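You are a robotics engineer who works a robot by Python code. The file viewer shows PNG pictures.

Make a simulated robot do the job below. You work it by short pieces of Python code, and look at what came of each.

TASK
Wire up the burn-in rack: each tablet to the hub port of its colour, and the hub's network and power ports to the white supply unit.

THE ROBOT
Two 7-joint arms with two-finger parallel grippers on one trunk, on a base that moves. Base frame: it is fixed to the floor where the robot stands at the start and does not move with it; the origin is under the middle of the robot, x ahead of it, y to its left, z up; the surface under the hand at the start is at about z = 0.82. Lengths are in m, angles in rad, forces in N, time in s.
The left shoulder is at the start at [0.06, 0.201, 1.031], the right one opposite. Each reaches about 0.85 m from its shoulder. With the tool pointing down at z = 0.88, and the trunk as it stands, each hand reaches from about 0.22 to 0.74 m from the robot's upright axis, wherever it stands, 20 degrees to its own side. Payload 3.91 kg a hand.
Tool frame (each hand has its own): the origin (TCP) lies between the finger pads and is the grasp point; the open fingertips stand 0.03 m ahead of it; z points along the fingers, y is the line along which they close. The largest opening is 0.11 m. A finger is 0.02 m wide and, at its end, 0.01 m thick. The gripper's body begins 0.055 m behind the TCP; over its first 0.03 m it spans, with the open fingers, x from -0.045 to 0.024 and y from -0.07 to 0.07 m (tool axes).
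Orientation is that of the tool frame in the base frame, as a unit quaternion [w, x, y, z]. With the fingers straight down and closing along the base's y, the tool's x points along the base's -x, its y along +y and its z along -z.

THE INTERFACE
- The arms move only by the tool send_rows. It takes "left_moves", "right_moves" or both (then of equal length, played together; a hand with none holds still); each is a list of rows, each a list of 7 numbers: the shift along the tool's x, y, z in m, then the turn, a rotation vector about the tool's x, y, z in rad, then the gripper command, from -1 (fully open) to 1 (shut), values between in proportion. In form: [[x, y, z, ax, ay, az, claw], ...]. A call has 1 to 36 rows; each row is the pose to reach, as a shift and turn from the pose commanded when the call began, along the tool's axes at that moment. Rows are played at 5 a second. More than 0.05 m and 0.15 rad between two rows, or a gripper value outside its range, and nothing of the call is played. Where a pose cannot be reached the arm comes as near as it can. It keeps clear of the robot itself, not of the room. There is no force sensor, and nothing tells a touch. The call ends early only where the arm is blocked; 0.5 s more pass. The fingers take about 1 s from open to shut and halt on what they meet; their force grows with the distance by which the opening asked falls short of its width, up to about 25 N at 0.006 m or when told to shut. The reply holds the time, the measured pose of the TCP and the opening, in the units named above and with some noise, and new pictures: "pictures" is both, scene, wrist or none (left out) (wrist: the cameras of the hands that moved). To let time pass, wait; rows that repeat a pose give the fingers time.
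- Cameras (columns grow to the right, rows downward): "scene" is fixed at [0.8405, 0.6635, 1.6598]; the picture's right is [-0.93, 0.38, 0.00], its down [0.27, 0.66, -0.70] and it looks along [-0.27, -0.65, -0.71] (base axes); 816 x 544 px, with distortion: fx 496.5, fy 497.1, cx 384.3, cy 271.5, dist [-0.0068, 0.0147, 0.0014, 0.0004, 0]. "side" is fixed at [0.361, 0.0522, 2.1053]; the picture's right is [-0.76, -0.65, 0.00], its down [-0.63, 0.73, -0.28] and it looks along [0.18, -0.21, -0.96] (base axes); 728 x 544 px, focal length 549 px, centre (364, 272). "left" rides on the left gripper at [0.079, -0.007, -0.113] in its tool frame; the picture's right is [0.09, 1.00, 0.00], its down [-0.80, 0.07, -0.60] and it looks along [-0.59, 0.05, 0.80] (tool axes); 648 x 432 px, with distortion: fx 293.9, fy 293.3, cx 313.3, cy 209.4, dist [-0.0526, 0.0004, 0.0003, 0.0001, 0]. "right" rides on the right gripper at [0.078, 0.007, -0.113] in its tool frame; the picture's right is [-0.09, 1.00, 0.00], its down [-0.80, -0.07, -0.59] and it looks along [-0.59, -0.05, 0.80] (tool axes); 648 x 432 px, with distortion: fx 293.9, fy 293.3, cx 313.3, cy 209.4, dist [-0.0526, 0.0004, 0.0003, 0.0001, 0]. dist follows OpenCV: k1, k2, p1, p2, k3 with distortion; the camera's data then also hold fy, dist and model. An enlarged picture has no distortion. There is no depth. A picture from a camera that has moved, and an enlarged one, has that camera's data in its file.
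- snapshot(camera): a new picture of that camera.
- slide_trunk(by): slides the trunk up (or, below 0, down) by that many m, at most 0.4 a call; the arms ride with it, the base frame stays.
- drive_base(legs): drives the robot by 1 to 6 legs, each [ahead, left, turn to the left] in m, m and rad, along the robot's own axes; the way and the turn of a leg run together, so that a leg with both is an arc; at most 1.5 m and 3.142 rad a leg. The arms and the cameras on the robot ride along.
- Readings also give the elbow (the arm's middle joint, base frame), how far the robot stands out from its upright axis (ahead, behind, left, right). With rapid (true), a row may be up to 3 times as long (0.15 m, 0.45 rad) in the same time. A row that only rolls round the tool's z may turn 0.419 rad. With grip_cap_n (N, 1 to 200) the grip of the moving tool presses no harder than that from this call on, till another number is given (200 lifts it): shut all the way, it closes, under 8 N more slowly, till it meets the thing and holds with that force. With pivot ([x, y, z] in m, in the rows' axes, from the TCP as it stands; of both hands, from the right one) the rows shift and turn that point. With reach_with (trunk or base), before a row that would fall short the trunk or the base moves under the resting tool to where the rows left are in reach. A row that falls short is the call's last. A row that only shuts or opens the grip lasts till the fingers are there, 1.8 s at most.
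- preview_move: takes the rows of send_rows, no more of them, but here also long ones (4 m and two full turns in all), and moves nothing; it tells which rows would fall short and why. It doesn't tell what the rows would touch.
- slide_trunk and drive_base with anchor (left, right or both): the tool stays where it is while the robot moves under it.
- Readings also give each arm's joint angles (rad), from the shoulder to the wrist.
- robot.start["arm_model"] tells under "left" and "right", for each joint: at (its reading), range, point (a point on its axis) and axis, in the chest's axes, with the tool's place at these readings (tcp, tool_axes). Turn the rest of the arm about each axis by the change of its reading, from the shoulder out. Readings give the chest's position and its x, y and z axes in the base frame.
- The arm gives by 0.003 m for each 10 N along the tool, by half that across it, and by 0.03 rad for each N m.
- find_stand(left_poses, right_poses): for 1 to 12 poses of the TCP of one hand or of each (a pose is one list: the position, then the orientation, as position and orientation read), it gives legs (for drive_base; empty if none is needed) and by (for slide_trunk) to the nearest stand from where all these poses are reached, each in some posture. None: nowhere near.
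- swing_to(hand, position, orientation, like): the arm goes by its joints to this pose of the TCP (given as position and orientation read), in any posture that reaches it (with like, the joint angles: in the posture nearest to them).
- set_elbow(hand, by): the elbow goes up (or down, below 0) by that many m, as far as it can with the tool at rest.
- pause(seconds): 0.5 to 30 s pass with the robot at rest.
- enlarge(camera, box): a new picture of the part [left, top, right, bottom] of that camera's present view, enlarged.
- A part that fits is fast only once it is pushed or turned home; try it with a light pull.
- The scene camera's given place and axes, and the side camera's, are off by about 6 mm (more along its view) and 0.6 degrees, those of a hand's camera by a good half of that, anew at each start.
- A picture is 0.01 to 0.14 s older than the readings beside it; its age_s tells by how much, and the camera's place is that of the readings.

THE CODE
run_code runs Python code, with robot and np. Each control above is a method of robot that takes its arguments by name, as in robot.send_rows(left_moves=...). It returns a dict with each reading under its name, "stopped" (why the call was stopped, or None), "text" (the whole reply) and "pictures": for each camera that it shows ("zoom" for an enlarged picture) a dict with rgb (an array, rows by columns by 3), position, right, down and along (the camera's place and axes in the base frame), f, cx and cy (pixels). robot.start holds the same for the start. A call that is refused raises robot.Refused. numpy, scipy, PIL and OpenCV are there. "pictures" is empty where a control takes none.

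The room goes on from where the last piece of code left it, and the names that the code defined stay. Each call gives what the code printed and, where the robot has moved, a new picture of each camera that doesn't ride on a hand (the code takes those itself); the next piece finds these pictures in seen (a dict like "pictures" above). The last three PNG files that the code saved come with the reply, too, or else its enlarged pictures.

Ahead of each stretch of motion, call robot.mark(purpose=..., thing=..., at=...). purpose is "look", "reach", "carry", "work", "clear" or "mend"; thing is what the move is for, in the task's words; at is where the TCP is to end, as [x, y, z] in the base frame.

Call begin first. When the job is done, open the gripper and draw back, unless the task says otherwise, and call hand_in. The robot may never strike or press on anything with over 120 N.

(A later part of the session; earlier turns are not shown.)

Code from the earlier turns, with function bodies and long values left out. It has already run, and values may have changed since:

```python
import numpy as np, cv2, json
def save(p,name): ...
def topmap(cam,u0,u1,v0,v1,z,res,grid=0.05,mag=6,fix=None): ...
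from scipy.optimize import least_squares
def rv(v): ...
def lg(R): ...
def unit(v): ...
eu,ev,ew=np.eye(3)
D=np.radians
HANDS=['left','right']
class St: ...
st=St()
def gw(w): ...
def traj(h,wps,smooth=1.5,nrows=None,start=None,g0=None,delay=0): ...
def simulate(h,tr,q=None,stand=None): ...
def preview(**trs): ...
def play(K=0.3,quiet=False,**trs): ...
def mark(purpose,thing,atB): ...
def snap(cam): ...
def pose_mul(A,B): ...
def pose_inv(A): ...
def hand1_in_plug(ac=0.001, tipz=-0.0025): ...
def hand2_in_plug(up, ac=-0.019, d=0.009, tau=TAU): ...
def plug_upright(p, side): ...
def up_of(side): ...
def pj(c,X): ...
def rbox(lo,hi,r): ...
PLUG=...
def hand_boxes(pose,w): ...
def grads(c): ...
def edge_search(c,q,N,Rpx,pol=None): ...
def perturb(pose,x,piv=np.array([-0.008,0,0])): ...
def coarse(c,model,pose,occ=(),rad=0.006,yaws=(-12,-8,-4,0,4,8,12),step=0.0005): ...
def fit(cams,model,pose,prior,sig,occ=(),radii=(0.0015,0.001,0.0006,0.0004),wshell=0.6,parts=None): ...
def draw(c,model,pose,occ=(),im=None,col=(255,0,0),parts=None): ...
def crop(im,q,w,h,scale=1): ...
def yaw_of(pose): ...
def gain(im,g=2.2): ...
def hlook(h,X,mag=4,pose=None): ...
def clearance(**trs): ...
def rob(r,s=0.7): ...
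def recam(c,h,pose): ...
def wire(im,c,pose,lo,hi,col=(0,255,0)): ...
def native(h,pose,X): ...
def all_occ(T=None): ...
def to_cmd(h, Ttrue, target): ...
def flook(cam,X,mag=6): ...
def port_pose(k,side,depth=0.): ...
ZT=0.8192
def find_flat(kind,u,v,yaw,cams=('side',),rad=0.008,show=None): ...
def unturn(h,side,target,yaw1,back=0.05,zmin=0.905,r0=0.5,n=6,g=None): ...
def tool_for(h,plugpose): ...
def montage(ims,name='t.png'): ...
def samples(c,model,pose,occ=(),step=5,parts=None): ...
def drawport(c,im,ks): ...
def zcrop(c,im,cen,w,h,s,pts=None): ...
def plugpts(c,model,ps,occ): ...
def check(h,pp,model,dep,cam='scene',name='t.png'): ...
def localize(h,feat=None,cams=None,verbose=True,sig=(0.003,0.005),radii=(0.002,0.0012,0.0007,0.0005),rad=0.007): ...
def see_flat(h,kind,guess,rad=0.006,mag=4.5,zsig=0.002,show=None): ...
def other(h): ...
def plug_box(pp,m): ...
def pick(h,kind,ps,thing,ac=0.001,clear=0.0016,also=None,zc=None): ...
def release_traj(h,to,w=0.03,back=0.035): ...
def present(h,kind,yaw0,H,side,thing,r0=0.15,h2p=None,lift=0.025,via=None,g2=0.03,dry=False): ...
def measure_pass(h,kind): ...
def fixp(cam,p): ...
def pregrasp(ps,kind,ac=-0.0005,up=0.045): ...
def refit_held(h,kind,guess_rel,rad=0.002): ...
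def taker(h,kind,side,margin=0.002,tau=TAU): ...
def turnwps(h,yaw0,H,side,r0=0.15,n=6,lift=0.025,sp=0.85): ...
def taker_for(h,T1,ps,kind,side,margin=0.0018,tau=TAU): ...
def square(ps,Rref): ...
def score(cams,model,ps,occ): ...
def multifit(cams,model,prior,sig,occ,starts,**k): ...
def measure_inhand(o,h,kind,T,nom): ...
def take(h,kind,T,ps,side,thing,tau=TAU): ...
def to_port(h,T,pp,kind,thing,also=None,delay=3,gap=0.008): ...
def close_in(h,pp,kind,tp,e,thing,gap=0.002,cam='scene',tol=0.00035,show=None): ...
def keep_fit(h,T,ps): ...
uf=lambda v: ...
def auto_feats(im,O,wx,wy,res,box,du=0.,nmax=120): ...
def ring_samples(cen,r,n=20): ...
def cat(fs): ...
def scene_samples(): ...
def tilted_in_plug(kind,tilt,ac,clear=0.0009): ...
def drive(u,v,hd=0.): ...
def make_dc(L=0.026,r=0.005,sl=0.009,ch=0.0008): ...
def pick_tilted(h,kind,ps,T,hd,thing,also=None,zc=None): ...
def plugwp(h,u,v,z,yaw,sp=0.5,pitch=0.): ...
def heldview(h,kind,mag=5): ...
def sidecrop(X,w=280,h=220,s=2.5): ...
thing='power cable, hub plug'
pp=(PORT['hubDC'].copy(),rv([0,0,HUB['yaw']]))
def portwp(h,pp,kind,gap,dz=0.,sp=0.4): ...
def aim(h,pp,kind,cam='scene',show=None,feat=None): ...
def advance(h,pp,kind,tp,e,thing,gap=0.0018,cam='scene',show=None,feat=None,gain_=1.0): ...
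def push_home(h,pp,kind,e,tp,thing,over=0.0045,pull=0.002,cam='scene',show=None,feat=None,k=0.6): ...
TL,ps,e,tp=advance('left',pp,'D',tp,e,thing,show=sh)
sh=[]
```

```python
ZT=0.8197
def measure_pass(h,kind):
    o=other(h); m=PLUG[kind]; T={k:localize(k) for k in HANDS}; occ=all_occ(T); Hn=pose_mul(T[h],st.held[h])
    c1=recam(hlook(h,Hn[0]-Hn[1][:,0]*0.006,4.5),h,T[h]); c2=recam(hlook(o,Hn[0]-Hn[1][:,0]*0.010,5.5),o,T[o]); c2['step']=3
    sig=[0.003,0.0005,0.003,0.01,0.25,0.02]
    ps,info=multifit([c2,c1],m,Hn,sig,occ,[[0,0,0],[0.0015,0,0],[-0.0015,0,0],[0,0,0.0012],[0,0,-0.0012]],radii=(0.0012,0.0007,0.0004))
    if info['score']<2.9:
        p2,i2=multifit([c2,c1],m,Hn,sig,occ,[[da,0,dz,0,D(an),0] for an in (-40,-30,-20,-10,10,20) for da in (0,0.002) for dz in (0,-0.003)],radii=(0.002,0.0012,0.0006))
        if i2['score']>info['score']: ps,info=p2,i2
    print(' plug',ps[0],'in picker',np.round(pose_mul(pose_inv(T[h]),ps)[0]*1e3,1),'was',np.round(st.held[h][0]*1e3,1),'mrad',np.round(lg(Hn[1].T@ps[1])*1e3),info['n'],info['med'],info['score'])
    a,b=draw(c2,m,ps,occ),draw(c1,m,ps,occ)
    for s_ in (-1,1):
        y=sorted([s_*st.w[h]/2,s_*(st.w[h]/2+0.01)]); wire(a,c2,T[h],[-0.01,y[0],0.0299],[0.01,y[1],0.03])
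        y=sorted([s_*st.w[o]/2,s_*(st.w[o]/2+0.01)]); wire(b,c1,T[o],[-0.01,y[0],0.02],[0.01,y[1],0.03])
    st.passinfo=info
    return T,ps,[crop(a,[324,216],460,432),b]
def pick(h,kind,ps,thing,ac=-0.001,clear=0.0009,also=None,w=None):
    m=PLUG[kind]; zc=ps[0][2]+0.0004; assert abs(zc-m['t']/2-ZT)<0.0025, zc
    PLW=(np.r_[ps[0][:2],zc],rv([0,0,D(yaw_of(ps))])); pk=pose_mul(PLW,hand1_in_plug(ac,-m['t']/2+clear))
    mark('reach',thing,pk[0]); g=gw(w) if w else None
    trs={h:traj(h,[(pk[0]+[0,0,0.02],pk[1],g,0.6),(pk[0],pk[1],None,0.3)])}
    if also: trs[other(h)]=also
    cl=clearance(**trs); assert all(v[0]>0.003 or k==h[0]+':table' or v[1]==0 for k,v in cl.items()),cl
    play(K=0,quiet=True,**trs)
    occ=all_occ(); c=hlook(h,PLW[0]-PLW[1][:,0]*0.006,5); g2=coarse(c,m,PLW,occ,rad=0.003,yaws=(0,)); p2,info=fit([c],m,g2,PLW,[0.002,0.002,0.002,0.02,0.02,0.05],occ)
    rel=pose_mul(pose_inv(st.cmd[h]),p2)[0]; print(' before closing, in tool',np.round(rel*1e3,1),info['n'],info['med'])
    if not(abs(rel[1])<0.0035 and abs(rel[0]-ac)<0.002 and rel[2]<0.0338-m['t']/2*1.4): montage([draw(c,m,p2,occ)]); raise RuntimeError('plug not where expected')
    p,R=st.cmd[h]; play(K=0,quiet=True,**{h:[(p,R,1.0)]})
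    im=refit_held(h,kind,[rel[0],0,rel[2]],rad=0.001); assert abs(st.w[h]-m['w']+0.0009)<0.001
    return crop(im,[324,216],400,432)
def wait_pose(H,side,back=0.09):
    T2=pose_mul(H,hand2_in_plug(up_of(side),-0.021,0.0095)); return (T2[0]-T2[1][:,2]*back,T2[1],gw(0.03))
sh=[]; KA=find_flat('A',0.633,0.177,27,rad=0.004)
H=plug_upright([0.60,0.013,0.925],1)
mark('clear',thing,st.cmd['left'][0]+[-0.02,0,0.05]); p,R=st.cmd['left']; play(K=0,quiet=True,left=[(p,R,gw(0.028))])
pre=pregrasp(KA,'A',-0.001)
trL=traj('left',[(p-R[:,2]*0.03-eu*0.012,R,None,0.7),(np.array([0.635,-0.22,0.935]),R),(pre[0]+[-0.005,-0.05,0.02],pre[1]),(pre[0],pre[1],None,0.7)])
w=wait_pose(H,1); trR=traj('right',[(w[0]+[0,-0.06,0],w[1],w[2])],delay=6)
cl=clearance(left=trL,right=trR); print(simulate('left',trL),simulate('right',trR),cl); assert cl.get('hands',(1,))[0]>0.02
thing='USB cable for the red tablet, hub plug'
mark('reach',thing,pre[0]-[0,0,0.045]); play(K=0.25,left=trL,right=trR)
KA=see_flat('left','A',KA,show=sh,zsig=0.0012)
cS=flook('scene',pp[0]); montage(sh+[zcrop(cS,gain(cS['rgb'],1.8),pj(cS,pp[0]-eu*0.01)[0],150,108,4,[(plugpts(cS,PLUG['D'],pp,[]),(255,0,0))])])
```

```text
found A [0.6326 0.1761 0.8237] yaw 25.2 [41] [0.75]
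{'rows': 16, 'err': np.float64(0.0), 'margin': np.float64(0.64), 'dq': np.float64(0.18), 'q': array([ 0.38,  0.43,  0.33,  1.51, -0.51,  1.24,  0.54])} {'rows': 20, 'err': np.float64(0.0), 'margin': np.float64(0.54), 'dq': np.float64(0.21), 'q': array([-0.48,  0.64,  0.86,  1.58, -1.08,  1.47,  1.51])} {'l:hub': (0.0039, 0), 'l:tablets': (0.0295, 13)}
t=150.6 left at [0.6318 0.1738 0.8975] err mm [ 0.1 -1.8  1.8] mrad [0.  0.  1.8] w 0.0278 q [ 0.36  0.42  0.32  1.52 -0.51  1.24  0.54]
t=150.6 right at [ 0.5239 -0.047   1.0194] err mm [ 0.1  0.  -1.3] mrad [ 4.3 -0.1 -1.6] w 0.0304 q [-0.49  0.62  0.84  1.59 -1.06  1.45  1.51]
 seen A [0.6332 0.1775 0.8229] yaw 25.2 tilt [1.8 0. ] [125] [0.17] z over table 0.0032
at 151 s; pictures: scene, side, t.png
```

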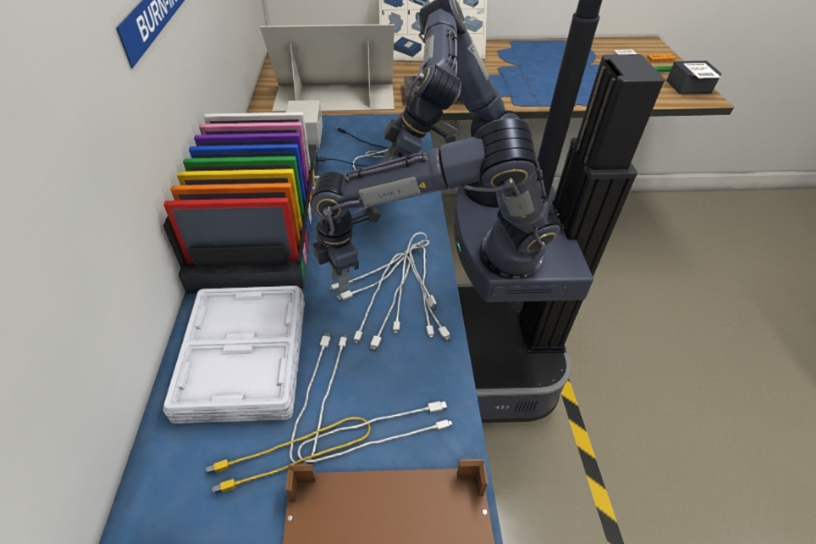

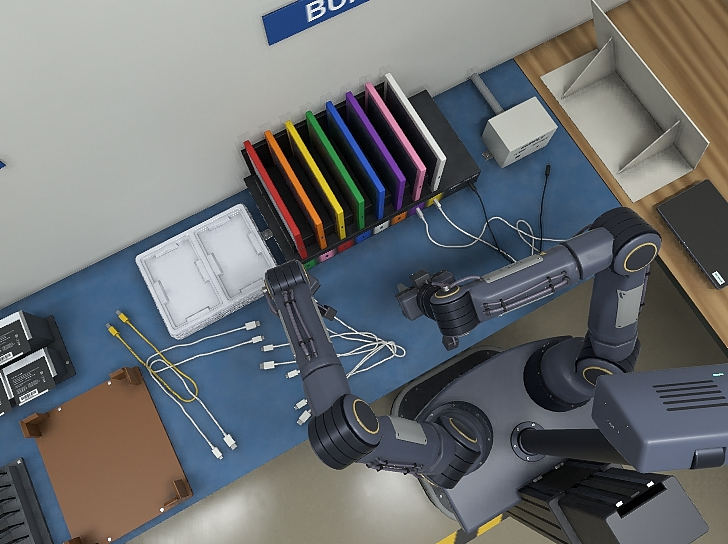

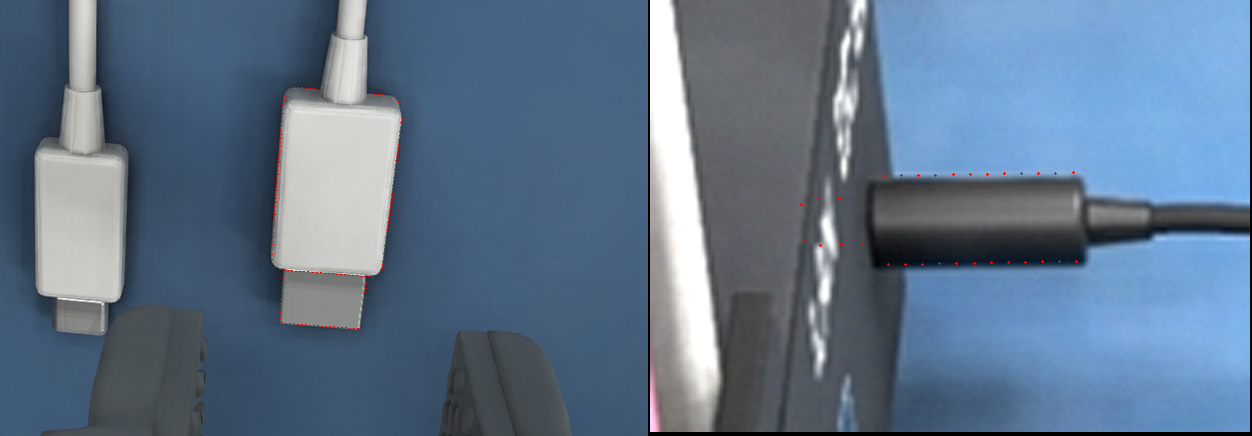

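```python
im=pick('left','A',KA,thing)
present('left','A',yaw_of(KA),H,1,thing,r0=0.1,h2p=taker('left','A',1),lift=0.02)
assert st.w['left']>0.01
T,ps,ims=measure_pass('left','A'); montage([im]+ims)
```

```text
before closing, in tool [-1.3 -0.8 27.9] [172] [0.26]
 in tool [-1.4773  0.     27.6303] mrad [-26. -50.   7.] [126] [0.3] w 0.0151
left {'rows': 17, 'err': np.float64(0.0), 'margin': np.float64(0.67), 'dq': np.float64(0.12), 'q': array([ 0.95,  0.77,  0.75,  1.67,  0.68,  1.34, -0.58])} 
 right {'rows': 18, 'err': np.float64(0.0), 'margin': np.float64(0.54), 'dq': np.float64(0.08), 'q': array([-0.58,  0.84,  0.76,  1.45, -1.18,  1.41,  1.55])} 
 {'hands': (0.0143, 17), 'l:table': (0.0059, 0)}
every row is in reach
t=156.8 left at [0.5988 0.0392 0.9235] err mm [ 0.3 -1.4 -1.5] mrad [-2.2  3.9 -1.8] w 0.0151 q [ 0.95  0.77  0.75  1.68  0.67  1.34 -0.58]
t=156.8 right at [0.5514 0.0128 0.9716] err mm [-0.2 -0.2 -1.4] mrad [-1.2 -3.1  5. ] w 0.0304 q [-0.59  0.84  0.76  1.46 -1.19  1.41  1.56]
 loc left n 80 med 0.24 dx [ 0.8 -1.8 -0.1 -0.4  1.8 -0.8] sd [1.68 2.32 1.41]
 loc right n 366 med 0.24 dx [-0.6  0.3 -0.9  0.7 -3.2  6.8] sd [0.5  0.13 0.42]
 plug [0.5985 0.0143 0.9251] in picker [ 0.8 -0.4 24.3] was [-1.5  0.  27.6] mrad [13. -5.  9.] [105, 105] [0.29, 0.64] 1.83
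at 157 s; pictures: scene, side, t.png
```

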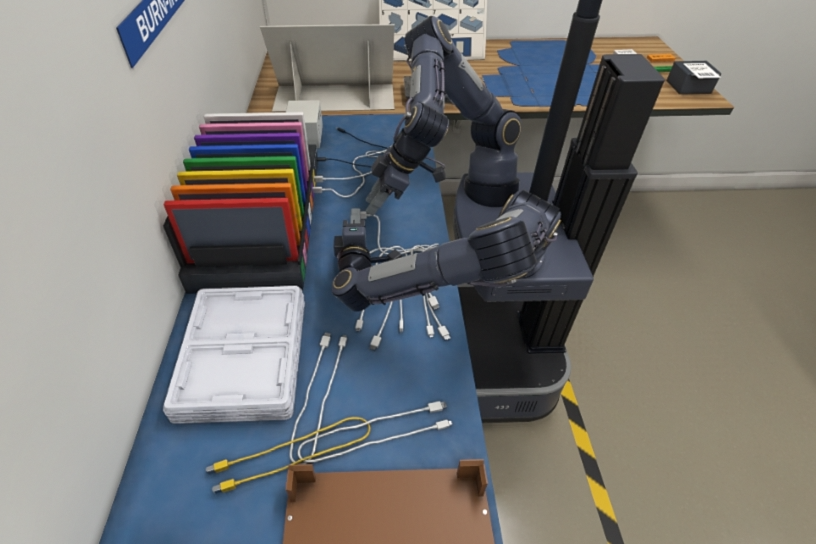

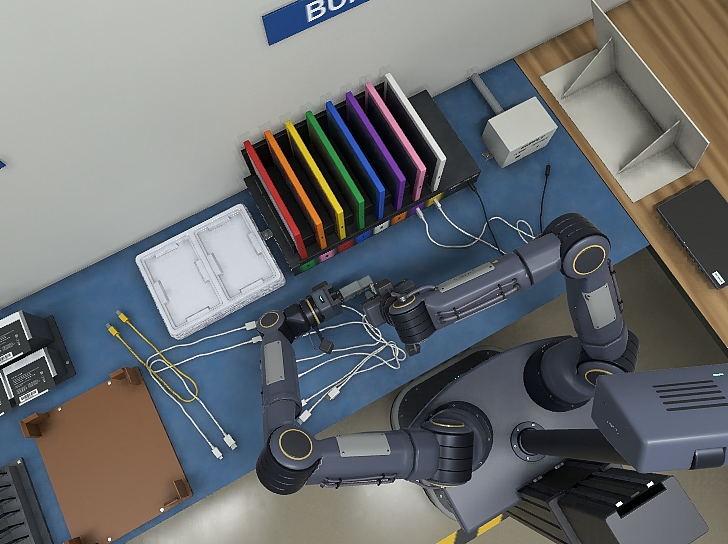

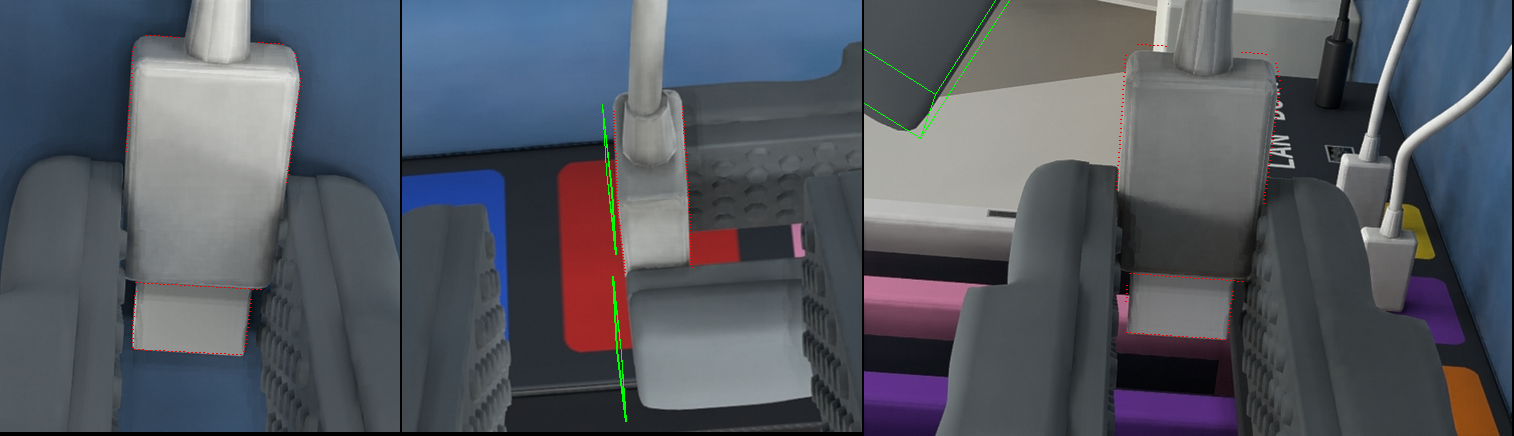

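```python
def fit_multi(x,build,prior,radii=(0.0012,0.0007,0.0004),scale=None):
    for Rm in radii:
        data=[]
        for k,(c,model,pose,occ) in enumerate(build(x)):
            X,N,nm=samples(c,model,pose,occ)
            if not len(X): continue
            q=pj(c,X@pose[1].T+pose[0]); sc=c['f']/np.linalg.norm(pose[0]-c['C'])
            t,mg=edge_search(c,q,N,max(2.5,Rm*sc*model.get('wide',1)),np.where(nm=='body',model.get('pol',-1),0)); ok=mg>1.5
            if ok.any(): data.append((k,X[ok],N[ok],(q+N*t[:,None])[ok],np.minimum(1,mg/8)[ok]*model.get('wt',1)))
        def res(x,split=False):
            B=build(x); r=[((pj(B[k][0],X@B[k][2][1].T+B[k][2][0])-Q)*N).sum(1)*w/1.5 for k,X,N,Q,w in data]
            return r if split else np.r_[rob(np.concatenate(r)),prior(x)]
        s=least_squares(res,x,x_scale=scale); x=s.x
    rr=res(x,True); B=build(x)
    return x,dict(n=[len(r) for r in rr],med=[round(float(np.median(np.abs(r))*1.5),2) for r in rr],score=round(sum(score([c],m_,p_,o_)*m_.get('sw_',1) for c,m_,p_,o_ in B),2))
def finger_model(w,sgn):
    y=sorted([sgn*(w/2+0.0009),sgn*(w/2+0.0092)]); P_=rbox([-0.01,y[0],0.0],[0.01,y[1],0.03],0.0012)
    return dict(parts=[('finger',P_)],boxes={'root':([-0.02,-0.06,-0.05],[0.02,0.06,0.0135])},pol=0,wt=0.25,wide=1.6,sw_=0.3)
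def measure_pass(h,kind,held=None,wide=True):
    o=other(h); m=PLUG[kind]; To=localize(o); T1=(st.cmd[h][0]+0.3*(st.meas[h][0]-st.cmd[h][0]),st.cmd[h][1]); Hn=pose_mul(T1,st.held[h])
    c1=recam(hlook(h,Hn[0]-Hn[1][:,0]*0.012+ew*0.006,3.6),h,T1); c2=recam(hlook(o,Hn[0]-Hn[1][:,0]*0.010,5.5),o,To); c2['step']=3; grads(c1); grads(c2)
    fm=finger_model(st.w[o],np.sign(np.dot(To[1][:,1],c1['C']-To[0]))); ho=hand_boxes(To,st.w[o])
    def build(x):
        Th=(T1[0]+x[6:9],T1[1]); ps=perturb(pose_mul(Th,st.held[h]),x[:6]); ca_=dict(c1,C=c1['C']+x[6:9]); hh=hand_boxes(Th,st.w[h])
        return [(c2,m,ps,hh+ho),(ca_,m,ps,hh+ho),(ca_,fm,To,hh)]
    sig=np.array([0.002,0.0003,0.0012,0.01,0.25,0.02,0.0015,0.0015,0.0015]); run=lambda x0,**k: fit_multi(np.array(x0,float),build,lambda x:x/sig,scale=sig,**k)
    out=[run([0]*6+list(d),radii=(0.0015,0.001,0.0006,0.0004)) for d in [(0,0,0),(0,0.0015,0),(0,-0.0015,0),(0,0,0.0015),(0,0,-0.0015)]]
    x,info=max(out,key=lambda t:t[1]['score'])
    if wide and info['score']<2.8:
        out+=[run([da,0,dz,0,D(an),0,0,0,0],radii=(0.002,0.0012,0.0006,0.0004)) for an in (-40,-30,-20,-10,10,20) for da,dz in ((0,0),(0.002,-0.003))]
        x,info=max(out,key=lambda t:t[1]['score'])
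    B=build(x); ps=B[0][2]; T={o:To,h:(T1[0]+x[6:9],T1[1])}
    print(' plug',ps[0],'shift in grip mm',np.round(x[:3]*1e3,1),'mrad',np.round(x[3:6]*1e3),'hand offset',np.round(x[6:]*1e3,1),info)
    a=draw(*B[0]); b=draw(*B[2],im=draw(*B[1]),col=(0,255,0))
    for s_ in (-1,1):
        y=sorted([s_*st.w[h]/2,s_*(st.w[h]/2+0.01)]); wire(a,c2,T[h],[-0.01,y[0],0.0299],[0.01,y[1],0.03])
    st.passinfo=(x,info); return T,ps,[crop(a,[324,216],400,432),b]
T,ps,ims=measure_pass('left','A'); montage(ims)
```

```text
loc right n 366 med 0.24 dx [-0.6  0.3 -0.9  0.6 -3.3  6.8] sd [0.51 0.13 0.42]
 plug [0.598  0.0141 0.9234] shift in grip mm [-0.9 -0.2  1.2] mrad [11.  0. 11.] hand offset [-1.2  0.5 -1.1] {'n': [101, 70, 72], 'med': [0.15, 0.31, 0.12], 'score': np.float64(2.61)}
at 157 s; pictures: t.png
```

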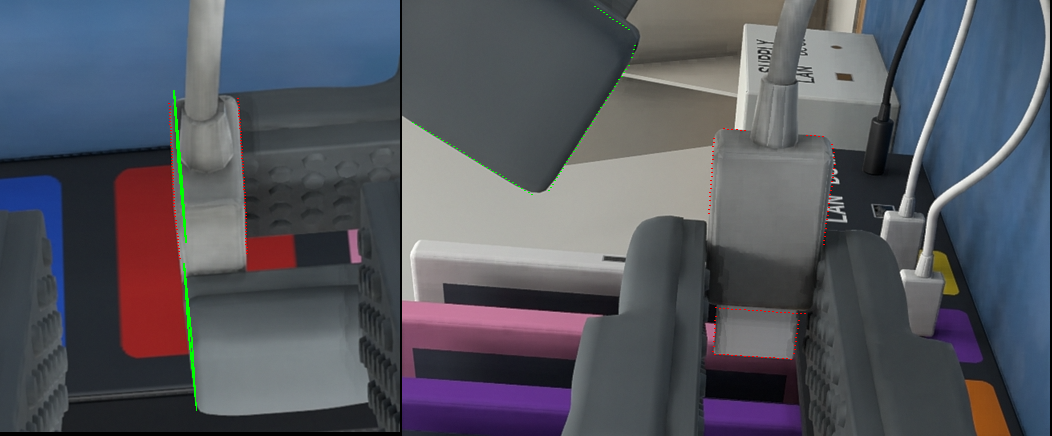

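```python
def to_port(h,T,pp,kind,thing,also=None,delay=3,gap=0.010,via=None):
    def wp(g,dz,sp):
        w=to_cmd(h,T,tool_for(h,(pp[0]-pp[1][:,0]*(PLUG[kind]['sl']+g)+[0,0,dz],pp[1]))); return (w[0],w[1],None,sp)
    trs={h:traj(h,(via or [])+[wp(gap+0.022,0.002,0.6),wp(gap+0.01,0,0.3),wp(gap,0,0.2)],delay=delay,smooth=1.2)}
    if also: trs[other(h)]=also
    cl=clearance(**trs); sm_={k:simulate(k,t) for k,t in trs.items()}; print(' ',{k:(v['rows'],v['margin'],v['dq']) for k,v in sm_.items()},cl)
    assert all(v[0]>0.003 or (k=='hands' and v[1]<2) for k,v in cl.items())
    pv=preview(**trs); assert 'every row' in pv,pv
    mark('carry',thing,trs[h][-1][0]); play(K=0,quiet=True,**trs)
sh=[]; KB=find_flat('A',0.561,0.311,68,cams=('scene',),rad=0.015,show=sh)
T,ims=take('left','A',T,ps,1,thing)
pp=port_pose(2,1)
trL=traj('left',unturn('left',1,pregrasp(KB,'A',-0.001),D(yaw_of(KB)),r0=0.3,g=gw(0.028)))
to_port('right',T['right'],pp,'A',thing,also=trL)
TR,ps,e,tp,e0=aim('right',pp,'A',show=ims); montage(ims+sh)
```

```text
found A [0.5609 0.3112 0.8237] yaw 69.8 [39] [0.27]
 picker reaches back to -10.6 mm; taker at -19.6, 9.6
t=158.0 right at [0.5702 0.0137 0.9426] err mm [ 1.2 -0.1  0.3] mrad [-2.6 -3.9 -4.1] w 0.0304 q [-0.56  0.9   0.74  1.45 -1.23  1.37  1.57]
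  taker width 0.0069
 loc right n 354 med 0.24 dx [ 0.1 -0.  -0.2 -1.7 -1.3  8. ] sd [0.23 0.08 0.33]
  in taker [-17.0309  -0.0803  31.3017] nominal [-16.9837   0.      30.174 ] mrad [ 7. -6.  4.] [36, 86] [0.46, 0.32] 2.52
  {'right': (11, np.float64(0.64), np.float64(0.04)), 'left': (19, np.float64(0.57), np.float64(0.16))} {'hands': (0.0044, 0), 'r:table': (0.0177, 18), 'r:hub': (0.0209, 18)}
 loc right n 355 med 0.25 dx [-0.2 -0.   0.  -2.3  5.7  1.8] sd [0.04 0.04 0.08]
 plug by hand mm [-19.4   -0.05  -0.74] by fit [-20.01  -0.42  -0.73] tip [-11.01  -0.41  -0.8 ] mrad [-1.  8.  0.] [59, 47] [0.22, 0.48] 3.51
at 164 s; pictures: scene, side
```

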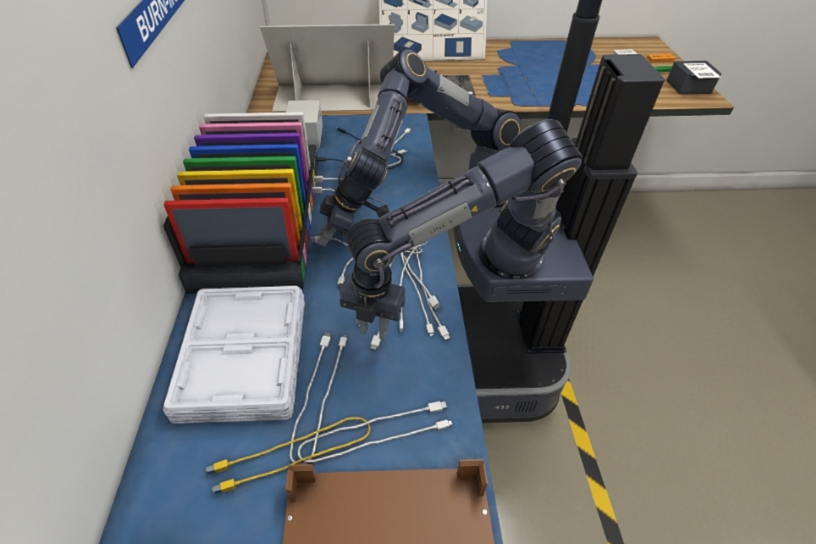

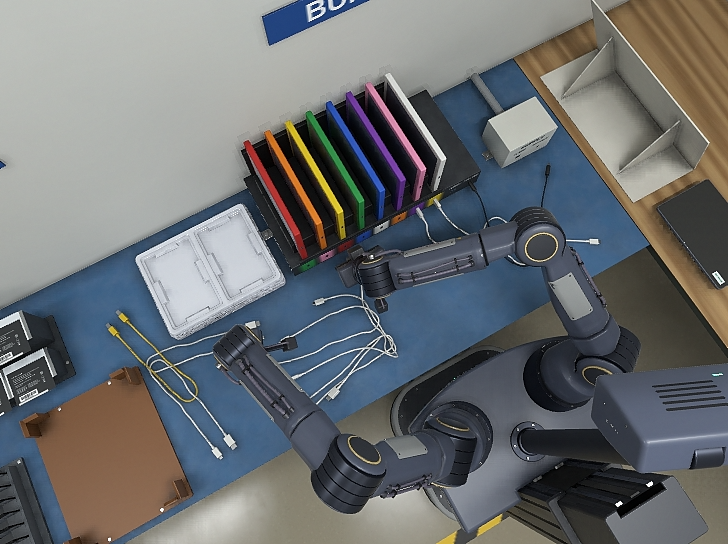

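```python
def montage(ims,name='t.png',maxw=1500):
    rows=[[]];w=0
    for i in ims:
        if w+i.shape[1]>maxw and rows[-1]: rows.append([]); w=0
        rows[-1].append(i); w+=i.shape[1]+2
    R_=[]
    for r in rows:
        h=max(i.shape[0] for i in r); R_.append(np.hstack([cv2.copyMakeBorder(np.ascontiguousarray(i),0,h-i.shape[0]+2,0,2,cv2.BORDER_CONSTANT) for i in r]))
    w=max(r.shape[1] for r in R_); save(np.vstack([cv2.copyMakeBorder(r,0,0,0,w-r.shape[1],cv2.BORDER_CONSTANT) for r in R_]),name)
def plug_in(h,pp,kind,T,ps,e,tp,thing,show,tol=(0.0006,0.0008),cam='scene',feat=None,**k):
    keep_fit(h,T,ps)
    T,ps,e,tp=advance(h,pp,kind,tp,e,thing,show=show,cam=cam,feat=feat)
    if abs(tp[1])>tol[0]*1.6 or abs(tp[2])>tol[1]*1.6: print('NOT ALIGNED'); st.lastaim=(T,ps,e,tp); return False
    ok=push_home(h,pp,kind,e,tp,thing,show=show,cam=cam,feat=feat,**k); print('seated',ok)
    if ok: st.plugged.append(plug_box(pp,PLUG[kind]))
    return ok
sh=[]; ok=plug_in('right',pp,'A',TR,ps,e,tp,thing,sh)
KB=see_flat('left','A',KB,show=sh,zsig=0.0012,rad=0.01); montage(sh+[snap('left')['rgb']])
```

```text
loc right n 360 med 0.26 dx [-1.4 -0.5 -0.  -2.5  5.5  1.7] sd [0.04 0.03 0.07]
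 plug by hand mm [-12.     0.07  -0.38] by fit [-12.37  -0.12  -0.32] tip [-3.37 -0.12 -0.4 ] mrad [-0.  8.  0.] [60, 47] [0.26, 0.49] 3.63
 loc right n 375 med 0.25 dx [-6.5 -0.2  0.3 -1.4  7.7  5.2] sd [0.04 0.03 0.04]
 pushed: by hand [-0.21 -0.13  0.15] width 0.0069
 loc right n 384 med 0.28 dx [ 0.1 -0.2  0.1  1.8 -3.1  5.8] sd [0.04 0.03 0.03]
 plug by hand mm [-0.2  -0.07  0.1 ] by fit [-0.5  -0.17  0.63] tip [ 8.5  -0.22  0.61] mrad [ 3.  2. -6.] [30, 26] [0.23, 0.37] 3.63
seated True
 seen A [0.5601 0.3108 0.8225] yaw 73.8 tilt [ 0.1 -0.4] [124] [0.19] z over table 0.0028
at 168 s; pictures: scene, side, t.png
```

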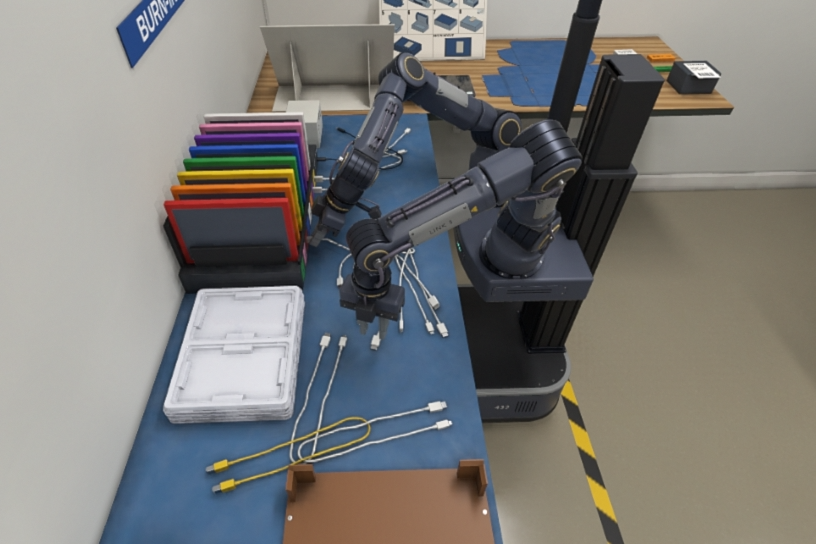

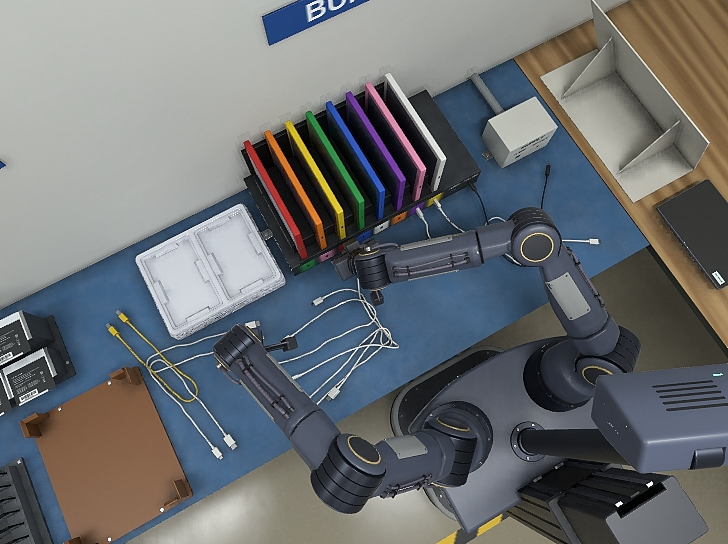

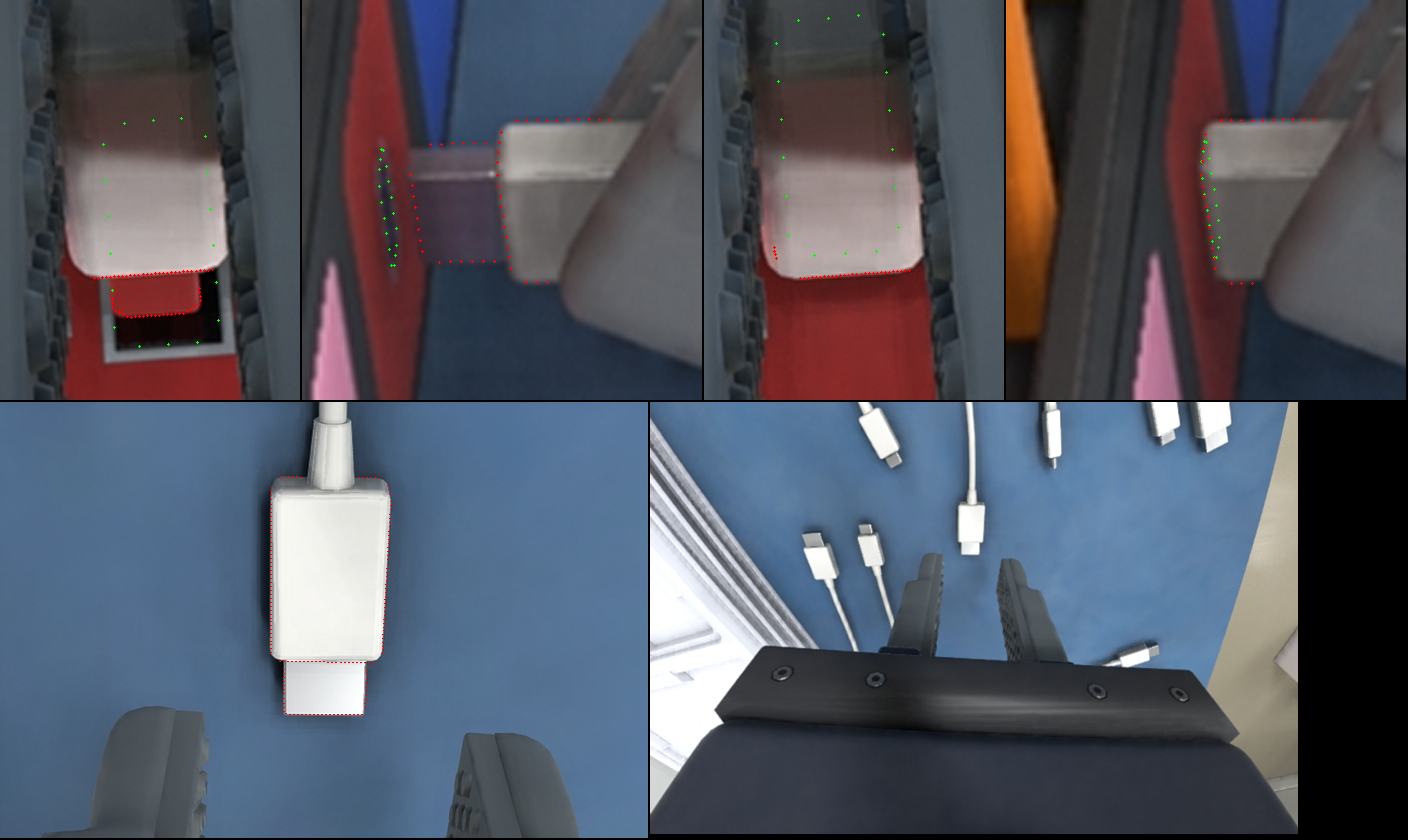

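```python
def let_go(h,thing,to,w=0.03,back=0.035):
    p,R=st.cmd[h]; mark('clear',thing,p-R[:,2]*back); play(K=0,quiet=True,**{h:[(p,R,gw(w))]})
    return traj(h,[(p-R[:,2]*back,R,None,0.8)]+to)
H=plug_upright([0.60,-0.037,0.925],1)
trR=let_go('right',thing,[wait_pose(H,1)])
thing='USB cable for the blue tablet, hub plug'
im=pick('left','A',KB,thing,also=trR,clear=0.0012)
present('left','A',yaw_of(KB),H,1,thing,r0=0.25,h2p=taker('left','A',1),lift=0.02)
assert st.w['left']>0.01
T,ps,ims=measure_pass('left','A'); montage([im]+ims)
```

```text
before closing, in tool [-1.5 -0.5 28. ] [170] [0.46]
 in tool [-1.4832  0.     27.865 ] mrad [-36. -35.  13.] [122] [0.5] w 0.015
left {'rows': 22, 'err': np.float64(0.0), 'margin': np.float64(0.78), 'dq': np.float64(0.15), 'q': array([ 0.85,  0.77,  0.73,  1.75,  0.75,  1.22, -0.63])} 
 right {'rows': 23, 'err': np.float64(0.0), 'margin': np.float64(0.54), 'dq': np.float64(0.04), 'q': array([-0.46,  0.73,  0.79,  1.61, -1.16,  1.36,  1.54])} 
 {'hands': (0.0143, 22), 'l:table': (0.0054, 0)}
every row is in reach
t=176.3 left at [ 0.5983 -0.0086  0.9241] err mm [-0.2  0.5 -0.9] mrad [1.4 0.3 5.2] w 0.0150 q [ 0.85  0.76  0.72  1.76  0.76  1.22 -0.64]
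t=176.3 right at [ 0.5519 -0.0371  0.9724] err mm [ 0.3 -0.1 -0.6] mrad [1.  1.3 1.6] w 0.0298 q [-0.46  0.72  0.8   1.61 -1.16  1.36  1.55]
 loc right n 337 med 0.23 dx [-0.8 -0.6 -0.8  4.   2.2  5.1] sd [0.55 0.19 0.44]
 plug [ 0.5973 -0.0327  0.9242] shift in grip mm [-0.1 -0.7 -0.1] mrad [  10. -733.  -16.] hand offset [-0.4 -1.2 -1.3] {'n': [44, 61, 69], 'med': [0.43, 0.45, 0.24], 'score': np.float64(2.48)}
at 176 s; pictures: scene, side, t.png
```

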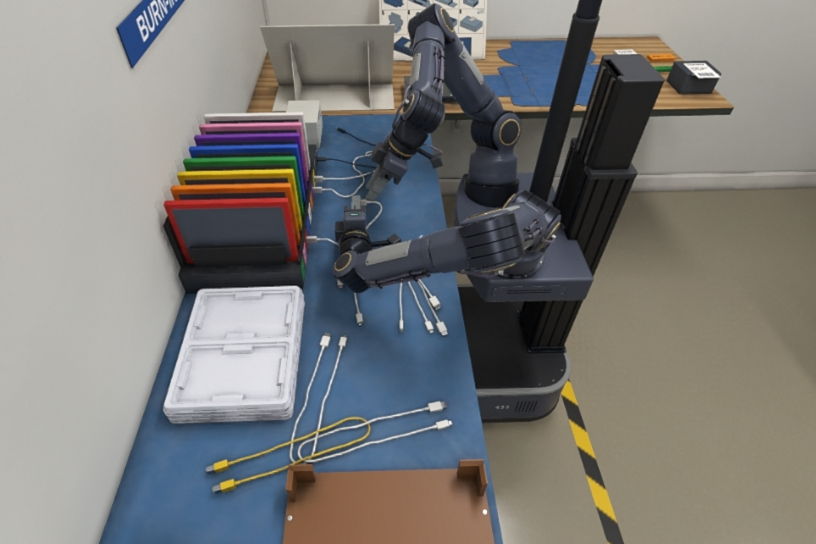

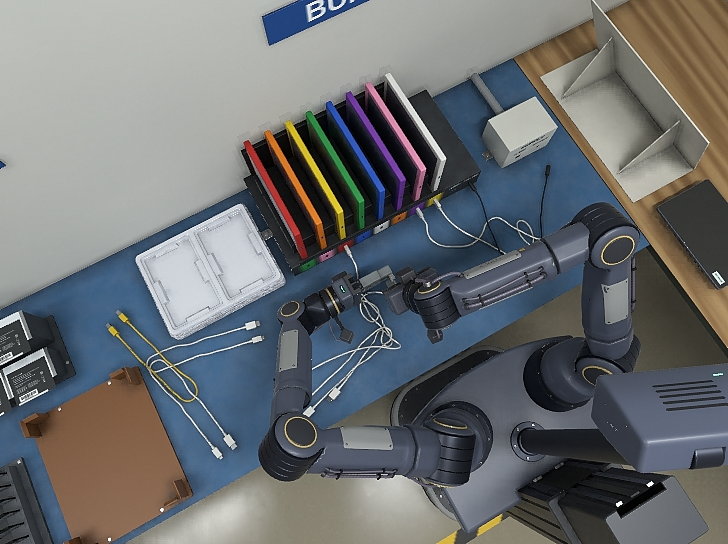

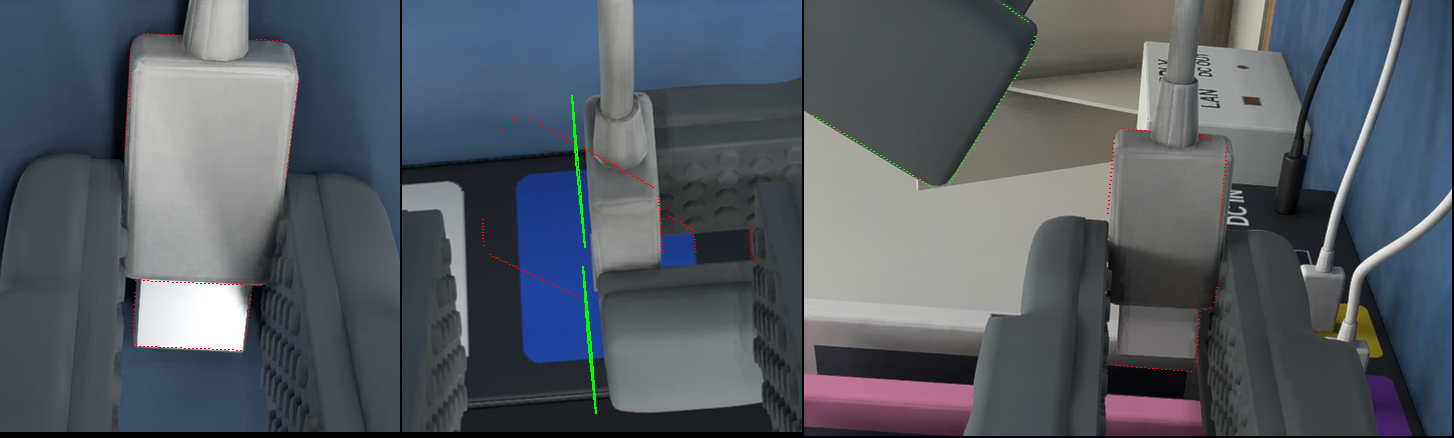

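```python
def score(cams,model,ps,occ):
    tot=0
    for c in cams:
        X,N,nm=samples(c,model,ps,occ)
        if not len(X): continue
        q=pj(c,X@ps[1].T+ps[0]); t,mg=edge_search(c,q,N,1.5,np.where(nm=='body',model.get('pol',-1),0)); v=np.minimum(1,mg/6)
        along=np.abs(N@unit((pj(c,ps[0]+ps[1][:,0]*1e-3)-pj(c,ps[0]))[0]))>0.7
        tot+=(v[along].mean()+v[~along].mean()) if (along.sum()>2 and (~along).sum()>2) else 2*v.mean()
    return tot
def measure_pass(h,kind,force_wide=False):
    o=other(h); m=PLUG[kind]; To=localize(o); T1=(st.cmd[h][0]+0.3*(st.meas[h][0]-st.cmd[h][0]),st.cmd[h][1]); Hn=pose_mul(T1,st.held[h])
    c1=recam(hlook(h,Hn[0]-Hn[1][:,0]*0.012+ew*0.006,3.6),h,T1); c2=recam(hlook(o,Hn[0]-Hn[1][:,0]*0.010,5.5),o,To); c2['step']=3; grads(c1); grads(c2)
    fm=finger_model(st.w[o],np.sign(np.dot(To[1][:,1],c1['C']-To[0]))); ho=hand_boxes(To,st.w[o])
    def build(x):
        Th=(T1[0]+x[6:9],T1[1]); ps=perturb(pose_mul(Th,st.held[h]),x[:6]); ca_=dict(c1,C=c1['C']+x[6:9]); hh=hand_boxes(Th,st.w[h])
        return [(c2,m,ps,hh+ho),(ca_,m,ps,hh+ho),(ca_,fm,To,hh)]
    sig=np.array([0.002,0.0003,0.0012,0.01,0.25,0.02,0.0015,0.0015,0.0015]); run=lambda x0,**k: fit_multi(np.array(x0,float),build,lambda x:x/sig,scale=sig,**k)
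    out=[run([0]*6+list(d),radii=(0.0015,0.001,0.0006,0.0004)) for d in [(0,0,0),(0,0.0015,0),(0,-0.0015,0),(0,0,0.0015),(0,0,-0.0015)]]
    x,info=max(out,key=lambda t:t[1]['score']); B=build(x); s2_=score([B[0][0]],*B[0][1:])
    if force_wide or s2_<1.3:
        out+=[run([da,0,dz,0,D(an),0,0,0,0],radii=(0.002,0.0012,0.0006,0.0004)) for an in (-40,-30,-20,-10,10,20) for da,dz in ((0,0),(0.002,-0.003))]
        x,info=max(out,key=lambda t:t[1]['score']); B=build(x); s2_=score([B[0][0]],*B[0][1:])
    ps=B[0][2]; T={o:To,h:(T1[0]+x[6:9],T1[1])}; info['s2']=round(s2_,2)
    print(' plug',ps[0],'shift in grip mm',np.round(x[:3]*1e3,1),'mrad',np.round(x[3:6]*1e3),'hand offset',np.round(x[6:]*1e3,1),info)
    a=draw(*B[0]); b=draw(*B[2],im=draw(*B[1]),col=(0,255,0))
    for s_ in (-1,1):
        y=sorted([s_*st.w[h]/2,s_*(st.w[h]/2+0.01)]); wire(a,c2,T[h],[-0.01,y[0],0.0299],[0.01,y[1],0.03])
    st.passinfo=(x,info); st.passok=s2_>1.5 and abs(x[4])<0.15 and np.abs(x[6:]).max()<0.003 and np.abs(x[:3]).max()<0.0025
    return T,ps,[crop(a,[324,216],400,432),b]
T,ps,ims=measure_pass('left','A'); montage(ims+[flook('scene',[0.46,0.22,0.83],6)['rgb'][:432,150:]]); print(st.passok)
```

```text
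loc right n 337 med 0.24 dx [-0.8 -0.6 -0.8  4.1  2.4  5.1] sd [0.55 0.19 0.44]
 plug [ 0.5978 -0.0349  0.9232] shift in grip mm [-0.9 -0.3  1.6] mrad [ 0. 13. 19.] hand offset [-1.2  0.4 -1.5] {'n': [96, 70, 70], 'med': [0.32, 0.39, 0.12], 'score': np.float64(3.5), 's2': np.float64(1.91)}
True
at 176 s; pictures: t.png
```

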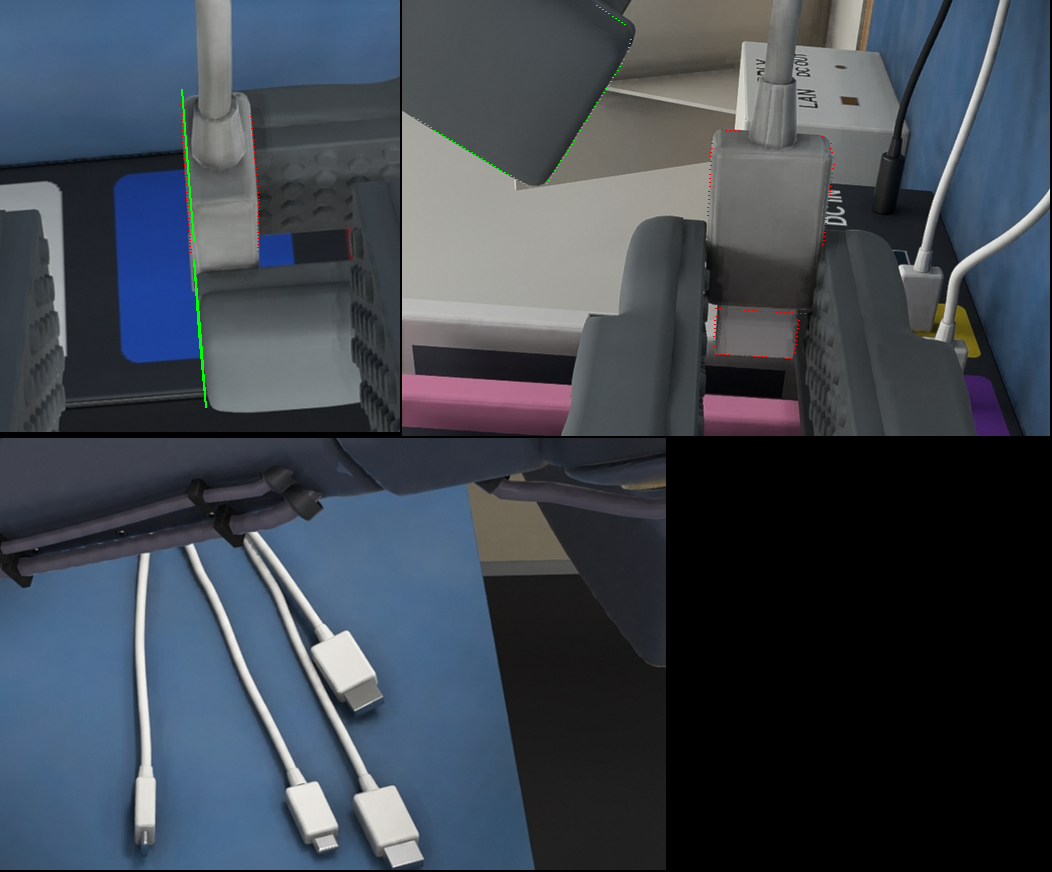

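```python
import inspect
im=topmap('side',0.36,0.90,-0.62,0.62,ZT+0.004,0.00085,fix=fixp)
montage([im],'a.png',maxw=1600)
s=snap('scene'); 
from PIL import Image
Image.fromarray(s['rgb']).resize((1632,1088)).save('b.png')
print(st.cmd, st.held, st.w)
```

```text
{'left': (array([ 0.5985, -0.0091,  0.9249]), array([[-1.    , -0.    ,  0.0008],
       [-0.0008,  0.0002, -1.    ],
       [ 0.    , -1.    , -0.0002]])), 'right': (array([ 0.5516, -0.037 ,  0.9729]), array([[-0.8661, -0.0002,  0.4998],
       [-0.0001,  1.    ,  0.0002],
       [-0.4998,  0.0001, -0.8661]]))} {'left': (array([-0.0015,  0.    ,  0.0279]), array([[-1.,  0.,  0.],
       [ 0.,  1.,  0.],
       [ 0.,  0., -1.]]))} {'left': 0.015, 'right': 0.0298}
at 176 s; pictures: a.png, b.png
```

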